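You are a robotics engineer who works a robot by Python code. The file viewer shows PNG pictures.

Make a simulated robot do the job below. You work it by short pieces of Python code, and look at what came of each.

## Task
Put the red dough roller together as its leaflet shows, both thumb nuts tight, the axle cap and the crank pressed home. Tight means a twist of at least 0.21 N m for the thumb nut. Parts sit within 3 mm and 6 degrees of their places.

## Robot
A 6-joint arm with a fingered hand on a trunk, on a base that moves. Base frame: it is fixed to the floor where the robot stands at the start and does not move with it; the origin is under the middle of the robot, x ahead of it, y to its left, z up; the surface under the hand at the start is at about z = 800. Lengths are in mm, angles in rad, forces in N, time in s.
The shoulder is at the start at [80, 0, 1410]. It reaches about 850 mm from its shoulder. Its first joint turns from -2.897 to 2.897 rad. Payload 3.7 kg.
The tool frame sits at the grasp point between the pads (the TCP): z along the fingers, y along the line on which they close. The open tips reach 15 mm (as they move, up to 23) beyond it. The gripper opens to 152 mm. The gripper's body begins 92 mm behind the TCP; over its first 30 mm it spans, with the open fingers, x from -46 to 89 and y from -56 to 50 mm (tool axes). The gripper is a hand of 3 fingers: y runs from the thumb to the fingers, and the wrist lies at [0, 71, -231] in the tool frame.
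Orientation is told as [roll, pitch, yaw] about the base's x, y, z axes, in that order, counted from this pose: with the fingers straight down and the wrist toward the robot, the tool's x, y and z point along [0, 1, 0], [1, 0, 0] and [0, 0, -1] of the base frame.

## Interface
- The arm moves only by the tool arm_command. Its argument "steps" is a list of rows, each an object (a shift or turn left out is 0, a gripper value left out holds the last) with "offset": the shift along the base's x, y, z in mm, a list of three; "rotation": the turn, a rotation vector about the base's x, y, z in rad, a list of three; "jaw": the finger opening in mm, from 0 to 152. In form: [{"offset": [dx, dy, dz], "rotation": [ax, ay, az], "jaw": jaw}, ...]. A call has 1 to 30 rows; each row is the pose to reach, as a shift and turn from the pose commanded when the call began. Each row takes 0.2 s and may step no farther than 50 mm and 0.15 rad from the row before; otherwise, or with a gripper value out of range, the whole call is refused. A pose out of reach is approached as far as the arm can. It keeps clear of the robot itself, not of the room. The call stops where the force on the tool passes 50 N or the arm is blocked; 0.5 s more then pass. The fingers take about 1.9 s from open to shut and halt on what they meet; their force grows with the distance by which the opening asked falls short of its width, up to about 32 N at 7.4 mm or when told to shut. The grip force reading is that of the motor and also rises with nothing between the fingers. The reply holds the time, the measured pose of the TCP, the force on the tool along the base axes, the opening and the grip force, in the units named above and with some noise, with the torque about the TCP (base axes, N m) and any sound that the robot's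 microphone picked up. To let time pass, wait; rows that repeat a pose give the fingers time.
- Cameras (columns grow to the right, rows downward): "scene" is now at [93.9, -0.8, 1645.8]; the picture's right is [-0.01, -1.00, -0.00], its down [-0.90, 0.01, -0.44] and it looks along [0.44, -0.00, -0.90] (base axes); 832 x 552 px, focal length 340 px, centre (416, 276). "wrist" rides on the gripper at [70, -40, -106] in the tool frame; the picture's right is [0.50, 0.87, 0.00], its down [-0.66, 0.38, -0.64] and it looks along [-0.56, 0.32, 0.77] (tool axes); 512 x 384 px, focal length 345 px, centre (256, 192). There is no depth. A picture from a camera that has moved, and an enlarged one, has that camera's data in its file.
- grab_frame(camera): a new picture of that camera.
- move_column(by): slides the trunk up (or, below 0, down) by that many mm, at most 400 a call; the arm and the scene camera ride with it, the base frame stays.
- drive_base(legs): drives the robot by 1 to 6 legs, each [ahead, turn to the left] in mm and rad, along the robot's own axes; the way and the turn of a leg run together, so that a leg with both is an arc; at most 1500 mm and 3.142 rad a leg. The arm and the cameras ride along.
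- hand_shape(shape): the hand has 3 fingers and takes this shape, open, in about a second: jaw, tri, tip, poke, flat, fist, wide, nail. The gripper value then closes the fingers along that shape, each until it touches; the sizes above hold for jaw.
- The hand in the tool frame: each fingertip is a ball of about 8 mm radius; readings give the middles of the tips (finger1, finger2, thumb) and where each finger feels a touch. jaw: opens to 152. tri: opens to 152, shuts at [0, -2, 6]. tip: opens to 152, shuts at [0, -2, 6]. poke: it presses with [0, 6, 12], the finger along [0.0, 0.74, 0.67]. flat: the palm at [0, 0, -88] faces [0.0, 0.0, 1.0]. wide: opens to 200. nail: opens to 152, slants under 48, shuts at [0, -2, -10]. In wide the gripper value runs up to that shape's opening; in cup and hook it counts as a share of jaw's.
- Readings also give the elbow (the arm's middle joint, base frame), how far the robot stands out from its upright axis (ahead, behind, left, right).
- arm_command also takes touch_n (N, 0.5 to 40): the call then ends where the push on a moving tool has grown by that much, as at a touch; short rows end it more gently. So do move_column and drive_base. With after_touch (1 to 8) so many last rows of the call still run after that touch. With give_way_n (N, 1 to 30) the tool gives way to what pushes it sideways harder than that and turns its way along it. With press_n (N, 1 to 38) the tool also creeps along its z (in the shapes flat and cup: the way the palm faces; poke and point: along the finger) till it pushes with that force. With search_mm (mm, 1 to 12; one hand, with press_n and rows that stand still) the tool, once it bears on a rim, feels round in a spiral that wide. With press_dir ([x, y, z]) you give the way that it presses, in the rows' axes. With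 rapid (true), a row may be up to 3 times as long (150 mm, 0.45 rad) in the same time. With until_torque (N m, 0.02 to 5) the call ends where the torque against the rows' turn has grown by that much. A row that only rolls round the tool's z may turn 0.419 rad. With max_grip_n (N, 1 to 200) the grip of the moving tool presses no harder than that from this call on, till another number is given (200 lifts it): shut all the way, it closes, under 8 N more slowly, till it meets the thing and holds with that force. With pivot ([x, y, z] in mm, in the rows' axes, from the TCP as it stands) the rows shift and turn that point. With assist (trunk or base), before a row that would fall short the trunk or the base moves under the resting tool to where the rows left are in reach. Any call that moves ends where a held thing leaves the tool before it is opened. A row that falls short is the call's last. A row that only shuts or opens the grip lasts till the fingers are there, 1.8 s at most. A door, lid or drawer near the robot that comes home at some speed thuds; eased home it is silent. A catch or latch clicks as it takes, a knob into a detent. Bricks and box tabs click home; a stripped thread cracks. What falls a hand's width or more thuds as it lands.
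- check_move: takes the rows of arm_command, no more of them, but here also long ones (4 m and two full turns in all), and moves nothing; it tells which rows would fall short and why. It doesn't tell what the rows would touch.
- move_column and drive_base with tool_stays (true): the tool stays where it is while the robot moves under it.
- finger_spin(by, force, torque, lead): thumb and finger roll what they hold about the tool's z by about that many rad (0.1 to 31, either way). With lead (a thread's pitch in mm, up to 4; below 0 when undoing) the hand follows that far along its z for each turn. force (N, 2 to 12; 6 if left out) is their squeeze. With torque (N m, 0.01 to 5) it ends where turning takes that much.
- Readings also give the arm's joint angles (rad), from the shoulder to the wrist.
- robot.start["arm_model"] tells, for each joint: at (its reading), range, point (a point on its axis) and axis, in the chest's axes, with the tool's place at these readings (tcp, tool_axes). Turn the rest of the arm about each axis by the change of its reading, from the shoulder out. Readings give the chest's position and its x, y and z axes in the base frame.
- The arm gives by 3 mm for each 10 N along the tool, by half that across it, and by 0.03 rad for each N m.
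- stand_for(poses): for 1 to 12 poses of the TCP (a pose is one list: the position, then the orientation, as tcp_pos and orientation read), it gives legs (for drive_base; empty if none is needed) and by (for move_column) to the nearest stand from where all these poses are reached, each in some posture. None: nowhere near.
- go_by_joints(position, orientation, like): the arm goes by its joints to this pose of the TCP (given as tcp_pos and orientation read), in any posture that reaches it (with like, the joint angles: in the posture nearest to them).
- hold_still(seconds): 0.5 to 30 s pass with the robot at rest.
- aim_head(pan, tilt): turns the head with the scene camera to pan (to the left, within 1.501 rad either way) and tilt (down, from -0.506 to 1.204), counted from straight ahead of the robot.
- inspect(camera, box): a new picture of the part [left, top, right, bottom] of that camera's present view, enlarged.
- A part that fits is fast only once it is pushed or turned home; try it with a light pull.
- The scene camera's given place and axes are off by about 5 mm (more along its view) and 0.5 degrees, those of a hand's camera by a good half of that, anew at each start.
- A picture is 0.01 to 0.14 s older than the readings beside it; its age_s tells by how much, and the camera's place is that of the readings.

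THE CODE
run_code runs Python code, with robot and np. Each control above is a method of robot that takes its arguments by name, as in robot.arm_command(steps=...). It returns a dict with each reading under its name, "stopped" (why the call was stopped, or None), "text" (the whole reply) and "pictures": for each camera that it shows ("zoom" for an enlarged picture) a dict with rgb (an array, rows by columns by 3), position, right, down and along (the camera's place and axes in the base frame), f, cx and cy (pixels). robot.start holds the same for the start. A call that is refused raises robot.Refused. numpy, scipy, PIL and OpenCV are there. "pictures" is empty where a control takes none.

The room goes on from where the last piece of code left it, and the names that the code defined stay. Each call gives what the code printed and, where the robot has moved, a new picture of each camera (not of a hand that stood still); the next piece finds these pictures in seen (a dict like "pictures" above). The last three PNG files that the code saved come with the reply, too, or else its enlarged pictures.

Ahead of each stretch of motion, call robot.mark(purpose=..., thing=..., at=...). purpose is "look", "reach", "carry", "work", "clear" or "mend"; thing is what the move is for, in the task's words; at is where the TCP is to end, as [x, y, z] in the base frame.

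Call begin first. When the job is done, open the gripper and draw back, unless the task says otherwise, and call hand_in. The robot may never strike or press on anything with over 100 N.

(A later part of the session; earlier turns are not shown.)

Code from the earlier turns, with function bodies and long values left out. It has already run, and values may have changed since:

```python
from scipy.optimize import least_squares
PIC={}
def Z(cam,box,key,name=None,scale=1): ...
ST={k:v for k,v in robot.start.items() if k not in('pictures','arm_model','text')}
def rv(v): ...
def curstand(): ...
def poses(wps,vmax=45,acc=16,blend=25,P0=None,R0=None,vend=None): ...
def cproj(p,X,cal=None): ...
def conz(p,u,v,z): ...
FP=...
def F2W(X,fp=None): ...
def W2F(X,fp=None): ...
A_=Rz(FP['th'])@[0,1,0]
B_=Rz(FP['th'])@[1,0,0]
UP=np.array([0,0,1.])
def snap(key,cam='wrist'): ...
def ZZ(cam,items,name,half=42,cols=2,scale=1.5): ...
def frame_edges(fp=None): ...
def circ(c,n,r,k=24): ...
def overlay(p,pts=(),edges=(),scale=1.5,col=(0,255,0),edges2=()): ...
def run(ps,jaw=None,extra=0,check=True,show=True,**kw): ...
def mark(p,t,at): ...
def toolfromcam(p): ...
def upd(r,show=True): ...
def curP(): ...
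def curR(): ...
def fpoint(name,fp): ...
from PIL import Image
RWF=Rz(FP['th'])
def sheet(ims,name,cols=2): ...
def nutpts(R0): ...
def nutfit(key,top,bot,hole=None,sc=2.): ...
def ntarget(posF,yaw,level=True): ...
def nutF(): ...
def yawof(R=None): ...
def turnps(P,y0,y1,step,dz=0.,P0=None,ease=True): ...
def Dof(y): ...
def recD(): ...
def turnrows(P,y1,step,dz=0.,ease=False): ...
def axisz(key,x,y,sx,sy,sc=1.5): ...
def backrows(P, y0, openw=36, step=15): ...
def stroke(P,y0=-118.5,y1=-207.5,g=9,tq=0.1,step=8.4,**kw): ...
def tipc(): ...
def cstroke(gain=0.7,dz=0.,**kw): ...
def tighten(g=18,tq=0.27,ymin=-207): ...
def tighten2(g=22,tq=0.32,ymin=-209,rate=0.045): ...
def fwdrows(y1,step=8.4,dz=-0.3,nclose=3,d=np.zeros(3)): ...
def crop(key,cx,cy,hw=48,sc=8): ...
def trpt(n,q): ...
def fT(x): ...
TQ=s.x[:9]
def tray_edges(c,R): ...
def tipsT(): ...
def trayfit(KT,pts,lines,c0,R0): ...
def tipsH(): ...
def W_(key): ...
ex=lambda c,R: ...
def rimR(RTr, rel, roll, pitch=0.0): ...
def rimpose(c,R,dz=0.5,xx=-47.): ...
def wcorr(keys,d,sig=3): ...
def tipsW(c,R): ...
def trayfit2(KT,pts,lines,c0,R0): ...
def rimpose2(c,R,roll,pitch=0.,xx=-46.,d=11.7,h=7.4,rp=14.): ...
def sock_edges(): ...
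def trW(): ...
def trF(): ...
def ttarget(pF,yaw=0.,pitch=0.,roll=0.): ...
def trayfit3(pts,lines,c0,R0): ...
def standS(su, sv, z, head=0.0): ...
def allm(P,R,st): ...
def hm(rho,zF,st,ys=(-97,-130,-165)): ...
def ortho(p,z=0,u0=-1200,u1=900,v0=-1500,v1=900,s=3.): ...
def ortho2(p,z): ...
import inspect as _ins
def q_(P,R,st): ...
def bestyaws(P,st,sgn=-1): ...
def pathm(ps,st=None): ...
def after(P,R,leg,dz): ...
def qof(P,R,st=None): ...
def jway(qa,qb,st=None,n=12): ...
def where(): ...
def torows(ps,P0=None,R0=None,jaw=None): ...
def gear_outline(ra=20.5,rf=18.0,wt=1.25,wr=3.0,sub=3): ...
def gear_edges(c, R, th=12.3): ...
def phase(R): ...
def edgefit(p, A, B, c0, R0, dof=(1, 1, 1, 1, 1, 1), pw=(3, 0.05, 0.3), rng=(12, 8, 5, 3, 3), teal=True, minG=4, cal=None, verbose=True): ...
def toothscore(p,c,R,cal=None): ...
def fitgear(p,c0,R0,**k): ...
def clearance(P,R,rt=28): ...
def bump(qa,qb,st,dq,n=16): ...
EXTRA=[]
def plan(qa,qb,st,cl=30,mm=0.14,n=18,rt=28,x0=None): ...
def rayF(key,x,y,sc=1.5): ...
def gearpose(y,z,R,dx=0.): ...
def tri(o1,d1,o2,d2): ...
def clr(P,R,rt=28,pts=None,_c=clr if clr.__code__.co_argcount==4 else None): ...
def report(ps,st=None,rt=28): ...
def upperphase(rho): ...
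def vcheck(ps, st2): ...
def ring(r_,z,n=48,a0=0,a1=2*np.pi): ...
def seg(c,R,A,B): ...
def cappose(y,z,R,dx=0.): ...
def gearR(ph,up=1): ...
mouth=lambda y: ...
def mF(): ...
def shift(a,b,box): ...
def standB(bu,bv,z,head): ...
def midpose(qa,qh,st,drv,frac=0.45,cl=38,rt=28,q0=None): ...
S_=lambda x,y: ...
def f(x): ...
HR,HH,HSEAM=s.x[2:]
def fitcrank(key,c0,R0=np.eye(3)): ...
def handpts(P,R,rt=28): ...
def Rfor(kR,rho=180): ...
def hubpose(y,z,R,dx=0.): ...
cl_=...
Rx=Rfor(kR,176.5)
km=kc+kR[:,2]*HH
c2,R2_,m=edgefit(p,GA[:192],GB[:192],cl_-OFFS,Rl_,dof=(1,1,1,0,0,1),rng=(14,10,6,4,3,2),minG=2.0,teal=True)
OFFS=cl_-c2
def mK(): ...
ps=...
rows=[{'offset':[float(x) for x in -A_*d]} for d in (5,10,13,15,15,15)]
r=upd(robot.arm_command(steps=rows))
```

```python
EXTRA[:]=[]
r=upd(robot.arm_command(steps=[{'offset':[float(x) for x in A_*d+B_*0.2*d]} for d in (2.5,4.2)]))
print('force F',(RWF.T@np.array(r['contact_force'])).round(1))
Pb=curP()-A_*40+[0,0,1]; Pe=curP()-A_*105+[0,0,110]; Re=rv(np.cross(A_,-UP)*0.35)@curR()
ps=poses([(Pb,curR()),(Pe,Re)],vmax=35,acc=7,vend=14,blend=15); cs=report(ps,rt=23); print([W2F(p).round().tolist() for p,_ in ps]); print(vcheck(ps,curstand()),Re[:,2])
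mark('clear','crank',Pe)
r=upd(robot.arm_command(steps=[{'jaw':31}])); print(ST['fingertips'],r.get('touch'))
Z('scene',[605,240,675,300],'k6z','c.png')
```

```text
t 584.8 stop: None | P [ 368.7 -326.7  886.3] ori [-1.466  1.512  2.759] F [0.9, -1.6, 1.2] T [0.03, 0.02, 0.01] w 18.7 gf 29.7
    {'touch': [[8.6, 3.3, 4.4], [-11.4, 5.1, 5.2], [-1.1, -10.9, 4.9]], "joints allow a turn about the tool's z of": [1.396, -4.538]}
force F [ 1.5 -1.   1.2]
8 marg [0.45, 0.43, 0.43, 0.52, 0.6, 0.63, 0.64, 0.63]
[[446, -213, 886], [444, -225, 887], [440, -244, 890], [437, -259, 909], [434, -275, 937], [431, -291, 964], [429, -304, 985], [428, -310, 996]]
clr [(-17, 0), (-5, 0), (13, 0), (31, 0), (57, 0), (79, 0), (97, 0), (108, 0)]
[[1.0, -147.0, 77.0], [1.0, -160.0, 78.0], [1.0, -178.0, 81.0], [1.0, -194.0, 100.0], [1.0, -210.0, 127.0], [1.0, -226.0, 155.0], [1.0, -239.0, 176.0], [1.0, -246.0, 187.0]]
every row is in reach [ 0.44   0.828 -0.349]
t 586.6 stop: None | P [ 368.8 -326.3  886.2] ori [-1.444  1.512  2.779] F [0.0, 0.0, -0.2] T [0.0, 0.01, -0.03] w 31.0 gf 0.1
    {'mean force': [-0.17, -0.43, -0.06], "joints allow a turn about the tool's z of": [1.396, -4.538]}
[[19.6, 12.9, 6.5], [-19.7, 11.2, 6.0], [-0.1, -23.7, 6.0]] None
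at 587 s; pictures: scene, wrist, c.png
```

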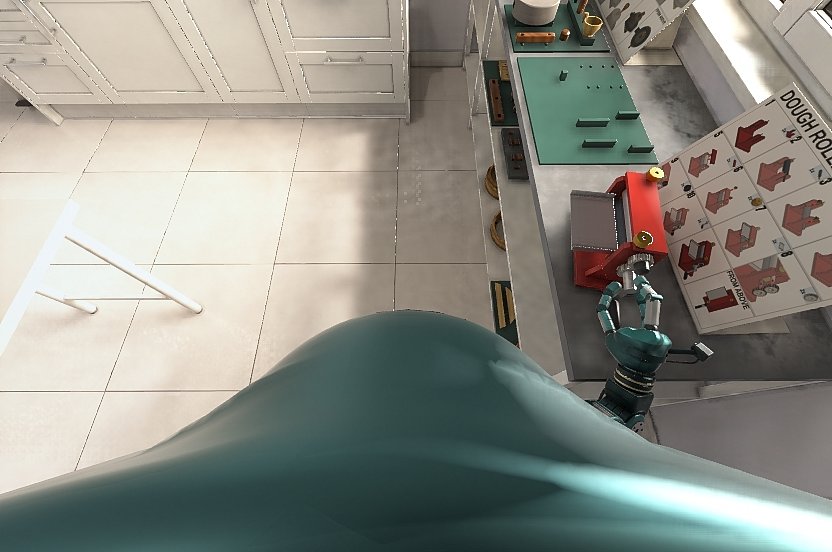

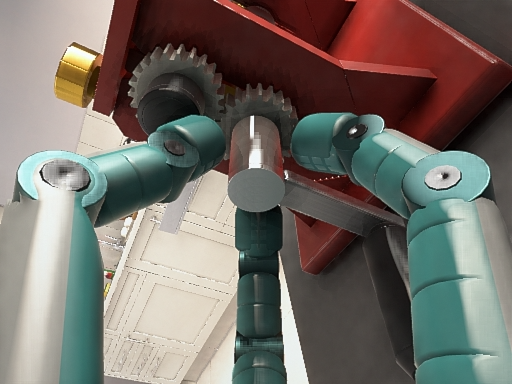

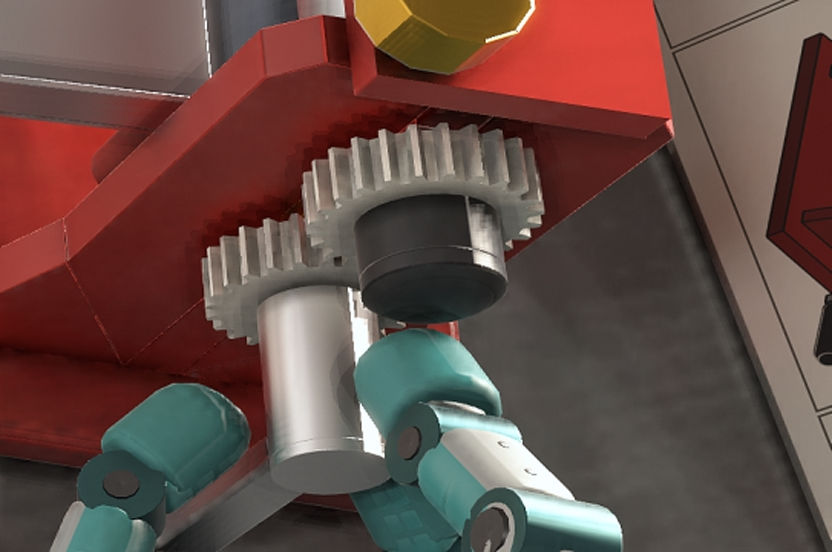

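```python
r=run(ps,jaw=(3,60)); where()
Z('scene',[555,155,715,335],'fin_s','a.png')
Z('scene',[600,240,680,330],'fin_z','b.png')
w=snap('fin_w','wrist'); Image.fromarray(w['rgb']).resize((1024,768),Image.LANCZOS).save('c.png')
```

```text
t 588.6 stop: None | P [ 320.6 -421.2  995.6] ori [-0.163  1.21  -2.232] F [-0.3, -0.3, 0.8] T [0.0, 0.01, -0.01] w 59.3 gf 0.1
    {"joints allow a turn about the tool's z of": [0.698, -1.047]}
base uv [  27.2 -564.4] head 1.562 chest head 1.566 shoulder [  23.2 -484.1 1259.5] TCP [ 428.4 -311.2  995.6] out [286.0, 268.0, 304.0, 482.0]
at 589 s; pictures: scene, wrist, a.png, b.png, c.png
```

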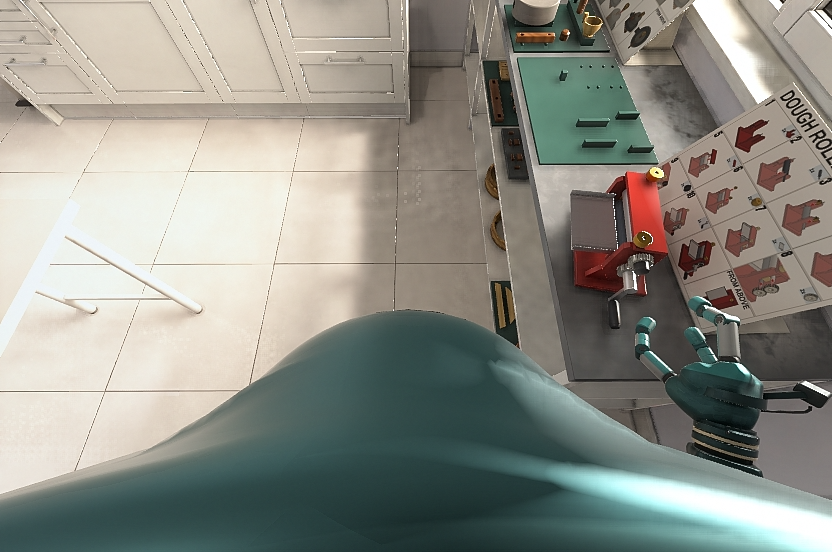

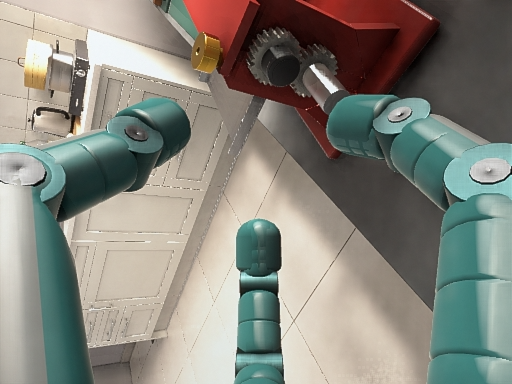

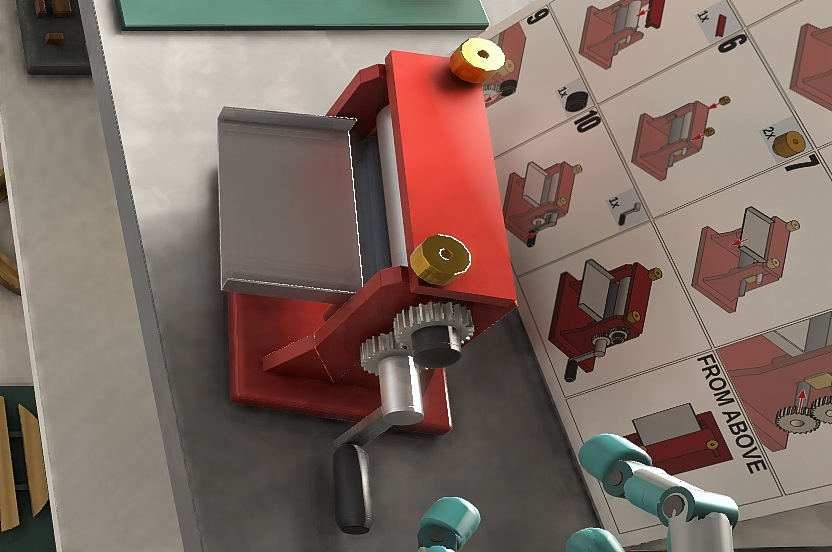

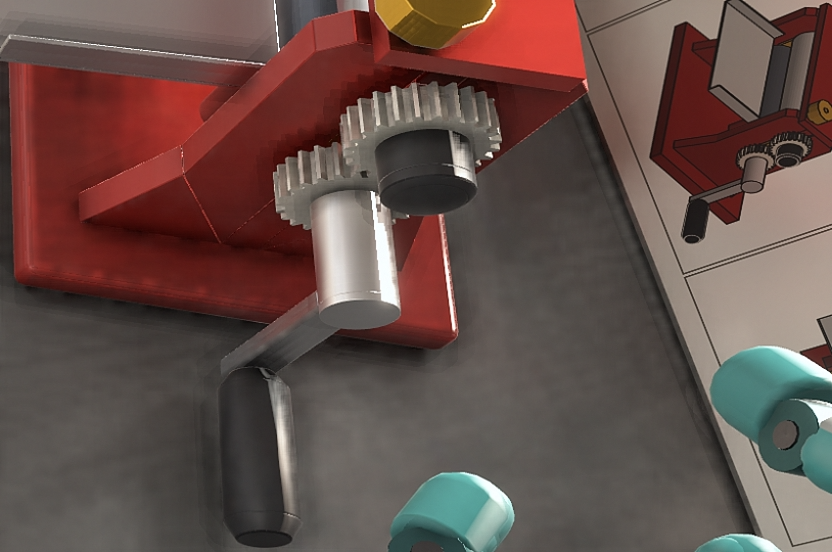

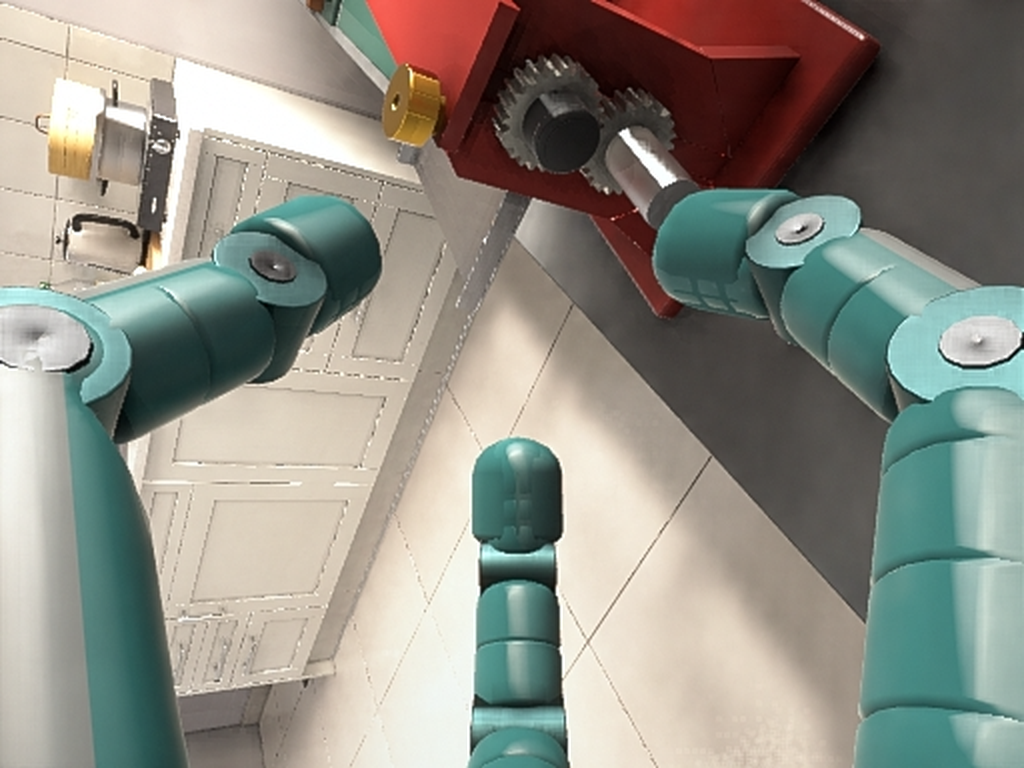

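```python
p=PIC['fin_z']
Ek=circ(F2W([0,-104,79.4]),A_,HR)+circ(F2W([0,-142.9,79.4]),A_,HR)+circ(F2W([0,-142.9-55.1,79.4-63.7]),A_,8.3)+circ(F2W([0.3,-122.4,117.5]),A_,9.9)+gear_edges(F2W([0,-103.2,79.1]),gearR(7.8))+gear_edges(F2W([0.3,-103.4,117.3]),gearR(0.3,-1))
overlay(p,edges=frame_edges(),edges2=Ek,scale=1.5).save('a.png')
h=W2F(conz(p,264,538,809.1+15.7)); c_=W2F(conz(p,361,314,809.1+79.4)); print('handle end',h.round(1),'hub end',c_.round(1),'arm off plumb',np.degrees(np.arctan2(h[0]-c_[0],63.7)).round(1))
p=Z('scene',[560,175,640,265],'fin_t'); print(TQ)
overlay(p,edges=frame_edges(),edges2=tray_edges(F2W([-25,0,92]),RWF),scale=1.5).save('b.png')
p=Z('scene',[668,232,726,288],'fin_l'); Image.fromarray(p['rgb']).rotate(105,expand=True,resample=Image.BICUBIC).save('c.png')
```

```text
handle end [  -1.4 -199.6   15.7] hub end [  -0.1 -145.    79.4] arm off plumb -1.2
[ 89.43   73.202  11.773   1.576  -6.713  68.402 -22.496 -19.424   3.   ]
at 589 s; pictures: a.png, b.png, c.png
```

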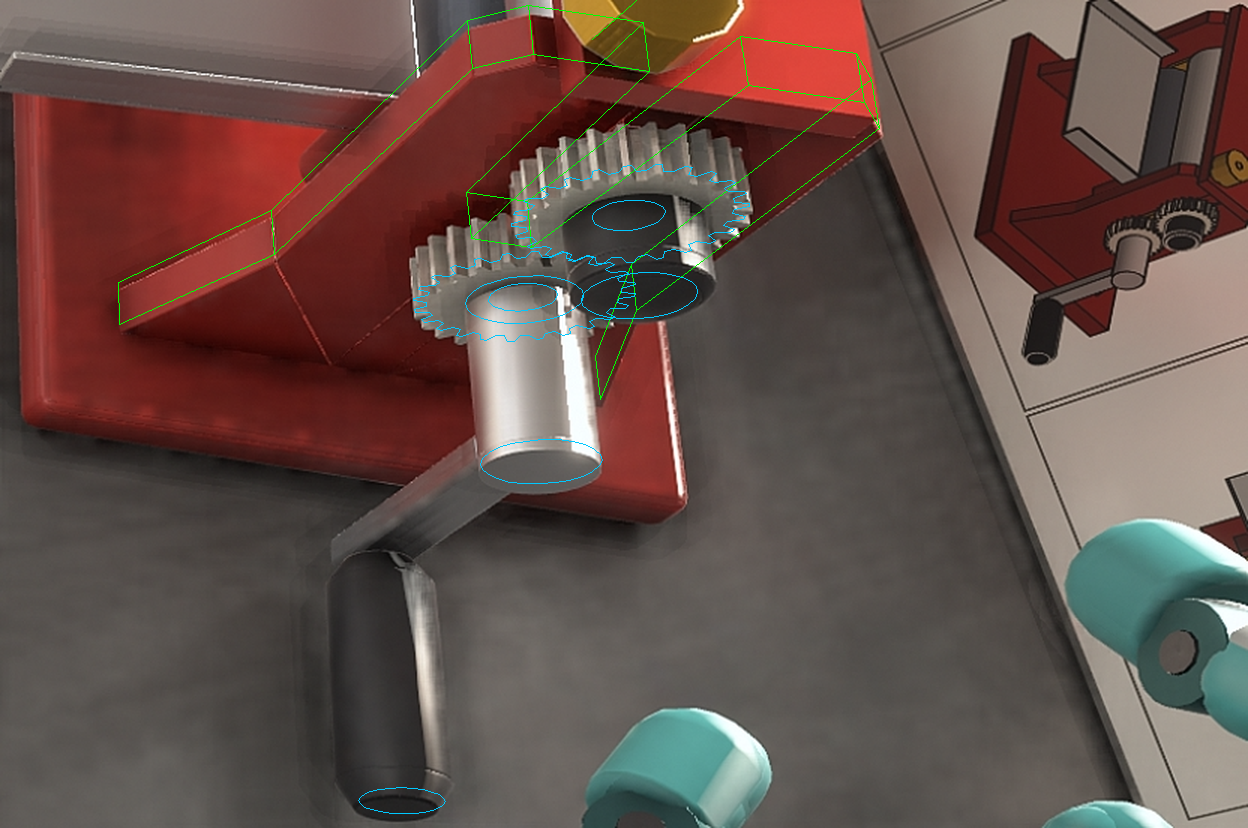

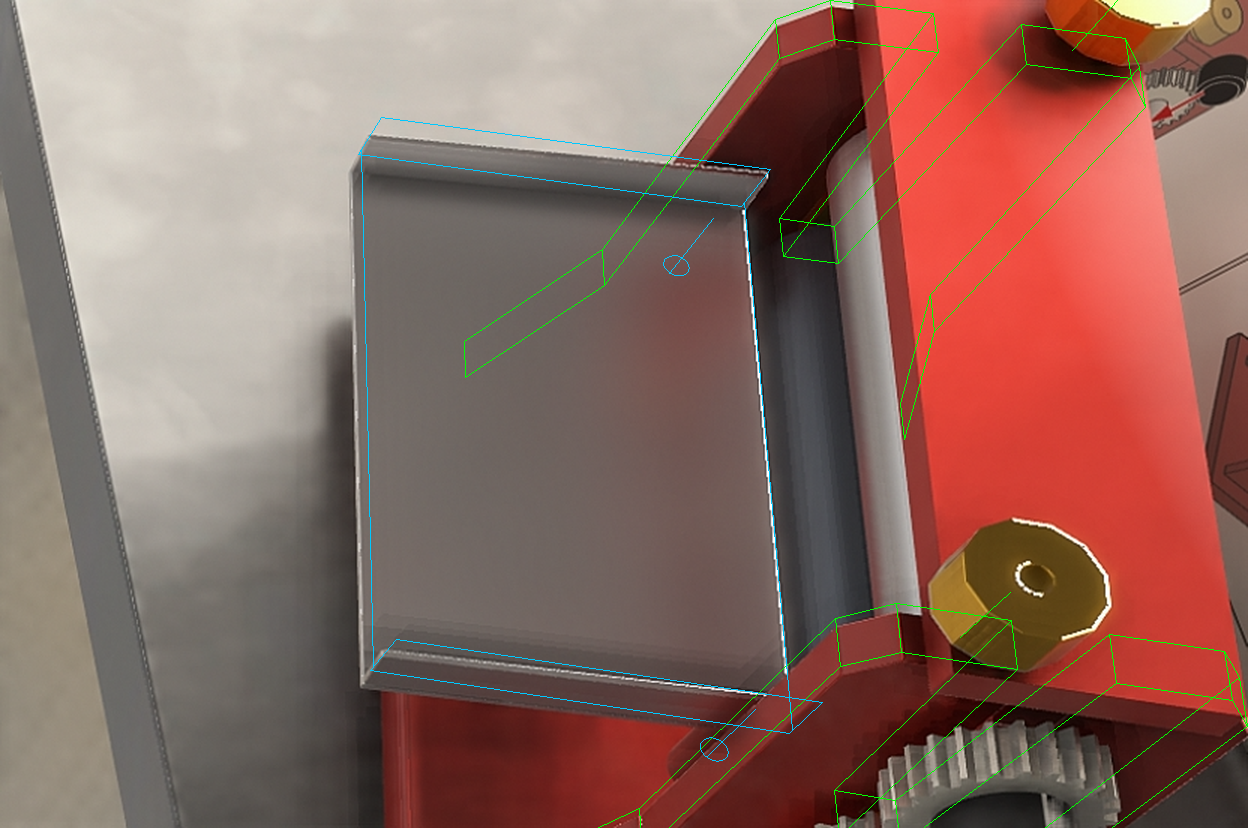

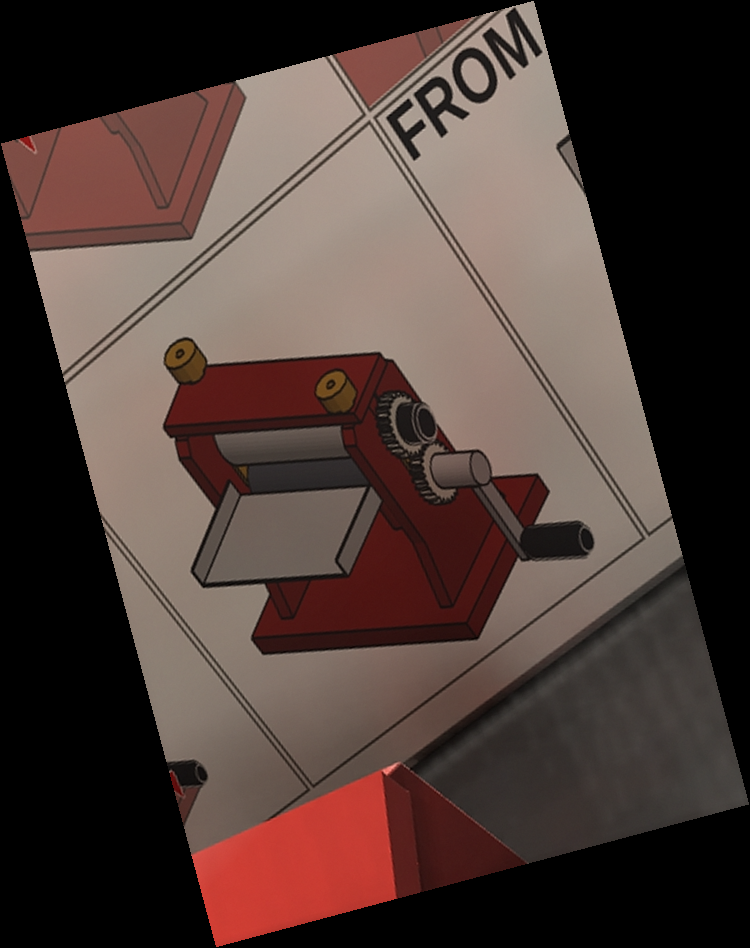

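```python
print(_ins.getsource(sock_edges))
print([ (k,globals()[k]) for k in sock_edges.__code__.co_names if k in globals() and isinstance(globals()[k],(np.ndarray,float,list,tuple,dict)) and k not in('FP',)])
ZZ('scene',{'t1':(590,200),'t2':(590,245),'t3':(615,200),'t4':(612,252)},'t.png',half=24,cols=2,scale=0.9)
print(Image.open('t.png').size)
```

```text
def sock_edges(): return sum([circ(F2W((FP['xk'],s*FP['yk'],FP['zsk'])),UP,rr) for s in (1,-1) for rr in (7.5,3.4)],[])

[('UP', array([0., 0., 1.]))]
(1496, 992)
at 589 s; pictures: t.png
```

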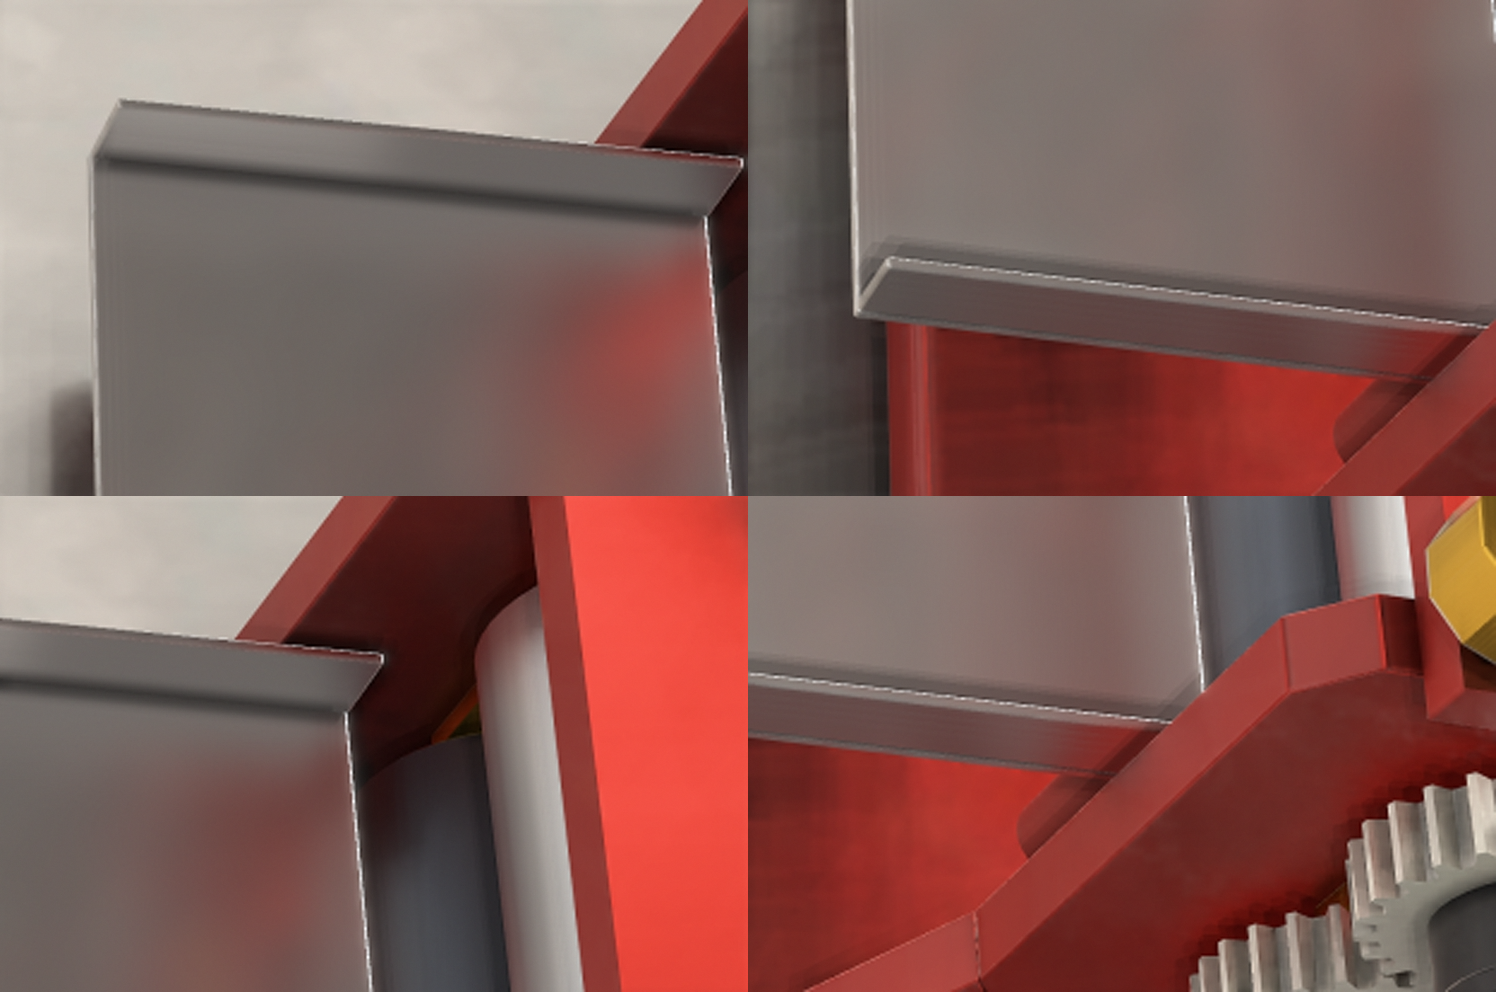

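```python
print({k:round(float(FP[k]),2) for k in ('xk','yk','zsk')})
keys=['t1','t2','t3','t4']
def tk(x,y):
    i=int(y//496)*2+int(x//748); return PIC[keys[i]],(x%748)/0.9,(y%496)/0.9
fr=[('F.R.ch.o.n',(1288,690)),('F.R.ch.i.n',(1282,620)),('F.R.knee.i.n',(976,912)),('F.R.knee.o.n',(980,978)),('F.R.top.i.n',(1381,598))]
def f(e):
    res=[]
    for n,(x,y) in fr:
        p,u,v=tk(x,y); res+=list((cproj(p,F2W(fpoint(n,FP))+RWF@e)[0]-[u,v])/2)
    return np.r_[res,e/[3,3,1.0]]
e=least_squares(f,np.zeros(3)).x; print('frame shift in this view',e.round(2))
L_,Wd,Hr,t_,xp,yp,zt,zc,rp=TQ
tp=[((-L_,Wd,Hr),(121,101)),((-L_,Wd,-t_),(90,158)),((0,Wd,Hr),(743,160)),((0,Wd-1.5,0),(706,217)),((-L_,-Wd,Hr),(890,260)),((-L_,-Wd,-t_),(859,316))]
def un(x): return np.array([x[0],x[1],x[2]]),rv(np.array([x[3],x[4],x[5]]))
def f(x):
    c,R=un(x); res=[]
    for X,(a,b) in tp:
        p,u,v=tk(a,b); res+=list((cproj(p,F2W(c+R@np.array(X))+RWF@e)[0]-[u,v])/3)
    for s_ in (1,-1):
        pin=c+R@np.array([xp,s_*yp,-8]); res+=[(pin[0]-FP['xk'])/0.5,(pin[1]-s_*FP['yk'])/0.8]
    return res
s=least_squares(f,[-25,0,92,0,0,0],x_scale=[1,1,1,.02,.02,.02]); c,R=un(s.x); print(np.round(s.fun,1)); print('far edge',c.round(2),'rot deg',np.degrees(s.x[3:]).round(2))
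print('underside at the pins',[(c+R@np.array([xp,s_*yp,-t_])).round(1) for s_ in (1,-1)],'at socket near edge',(c+R@np.array([xp-7.5,0,-t_])).round(1))
nom=np.array([FP['xk']-xp,0,FP['zsk']+t_])
for nm,X in (('far edge',(0,0,0)),('middle',(-L_/2,0,0)),('near edge',(-L_,0,0))): print(nm,((c+R@np.array(X))-(nom+X)).round(1))
```

```text
{'xk': -31.81, 'yk': 68.31, 'zsk': 90.3}
frame shift in this view [ 0.7  -1.34 -0.97]
[-0.3 -0.2  0.   0.3 -0.1 -0.3  0.6  0.6  0.5  1.1 -0.3 -1.1 -0.3  0.5 -0.4  0.2]
far edge [-25.76   0.34  93.24] rot deg [-0.36 -3.43 -0.01]
underside at the pins [array([-32.3,  68.7,  90.8]), array([-32.4, -68.1,  91.7])] at socket near edge [-39.9   0.3  90.8]
far edge [-0.7  0.3  1.4]
middle [-0.6  0.3 -1.3]
near edge [-0.5  0.3 -4. ]
at 589 s; pictures: none, as the robot has not moved
```

Request:
hand_in()

```text
Handed in.
```

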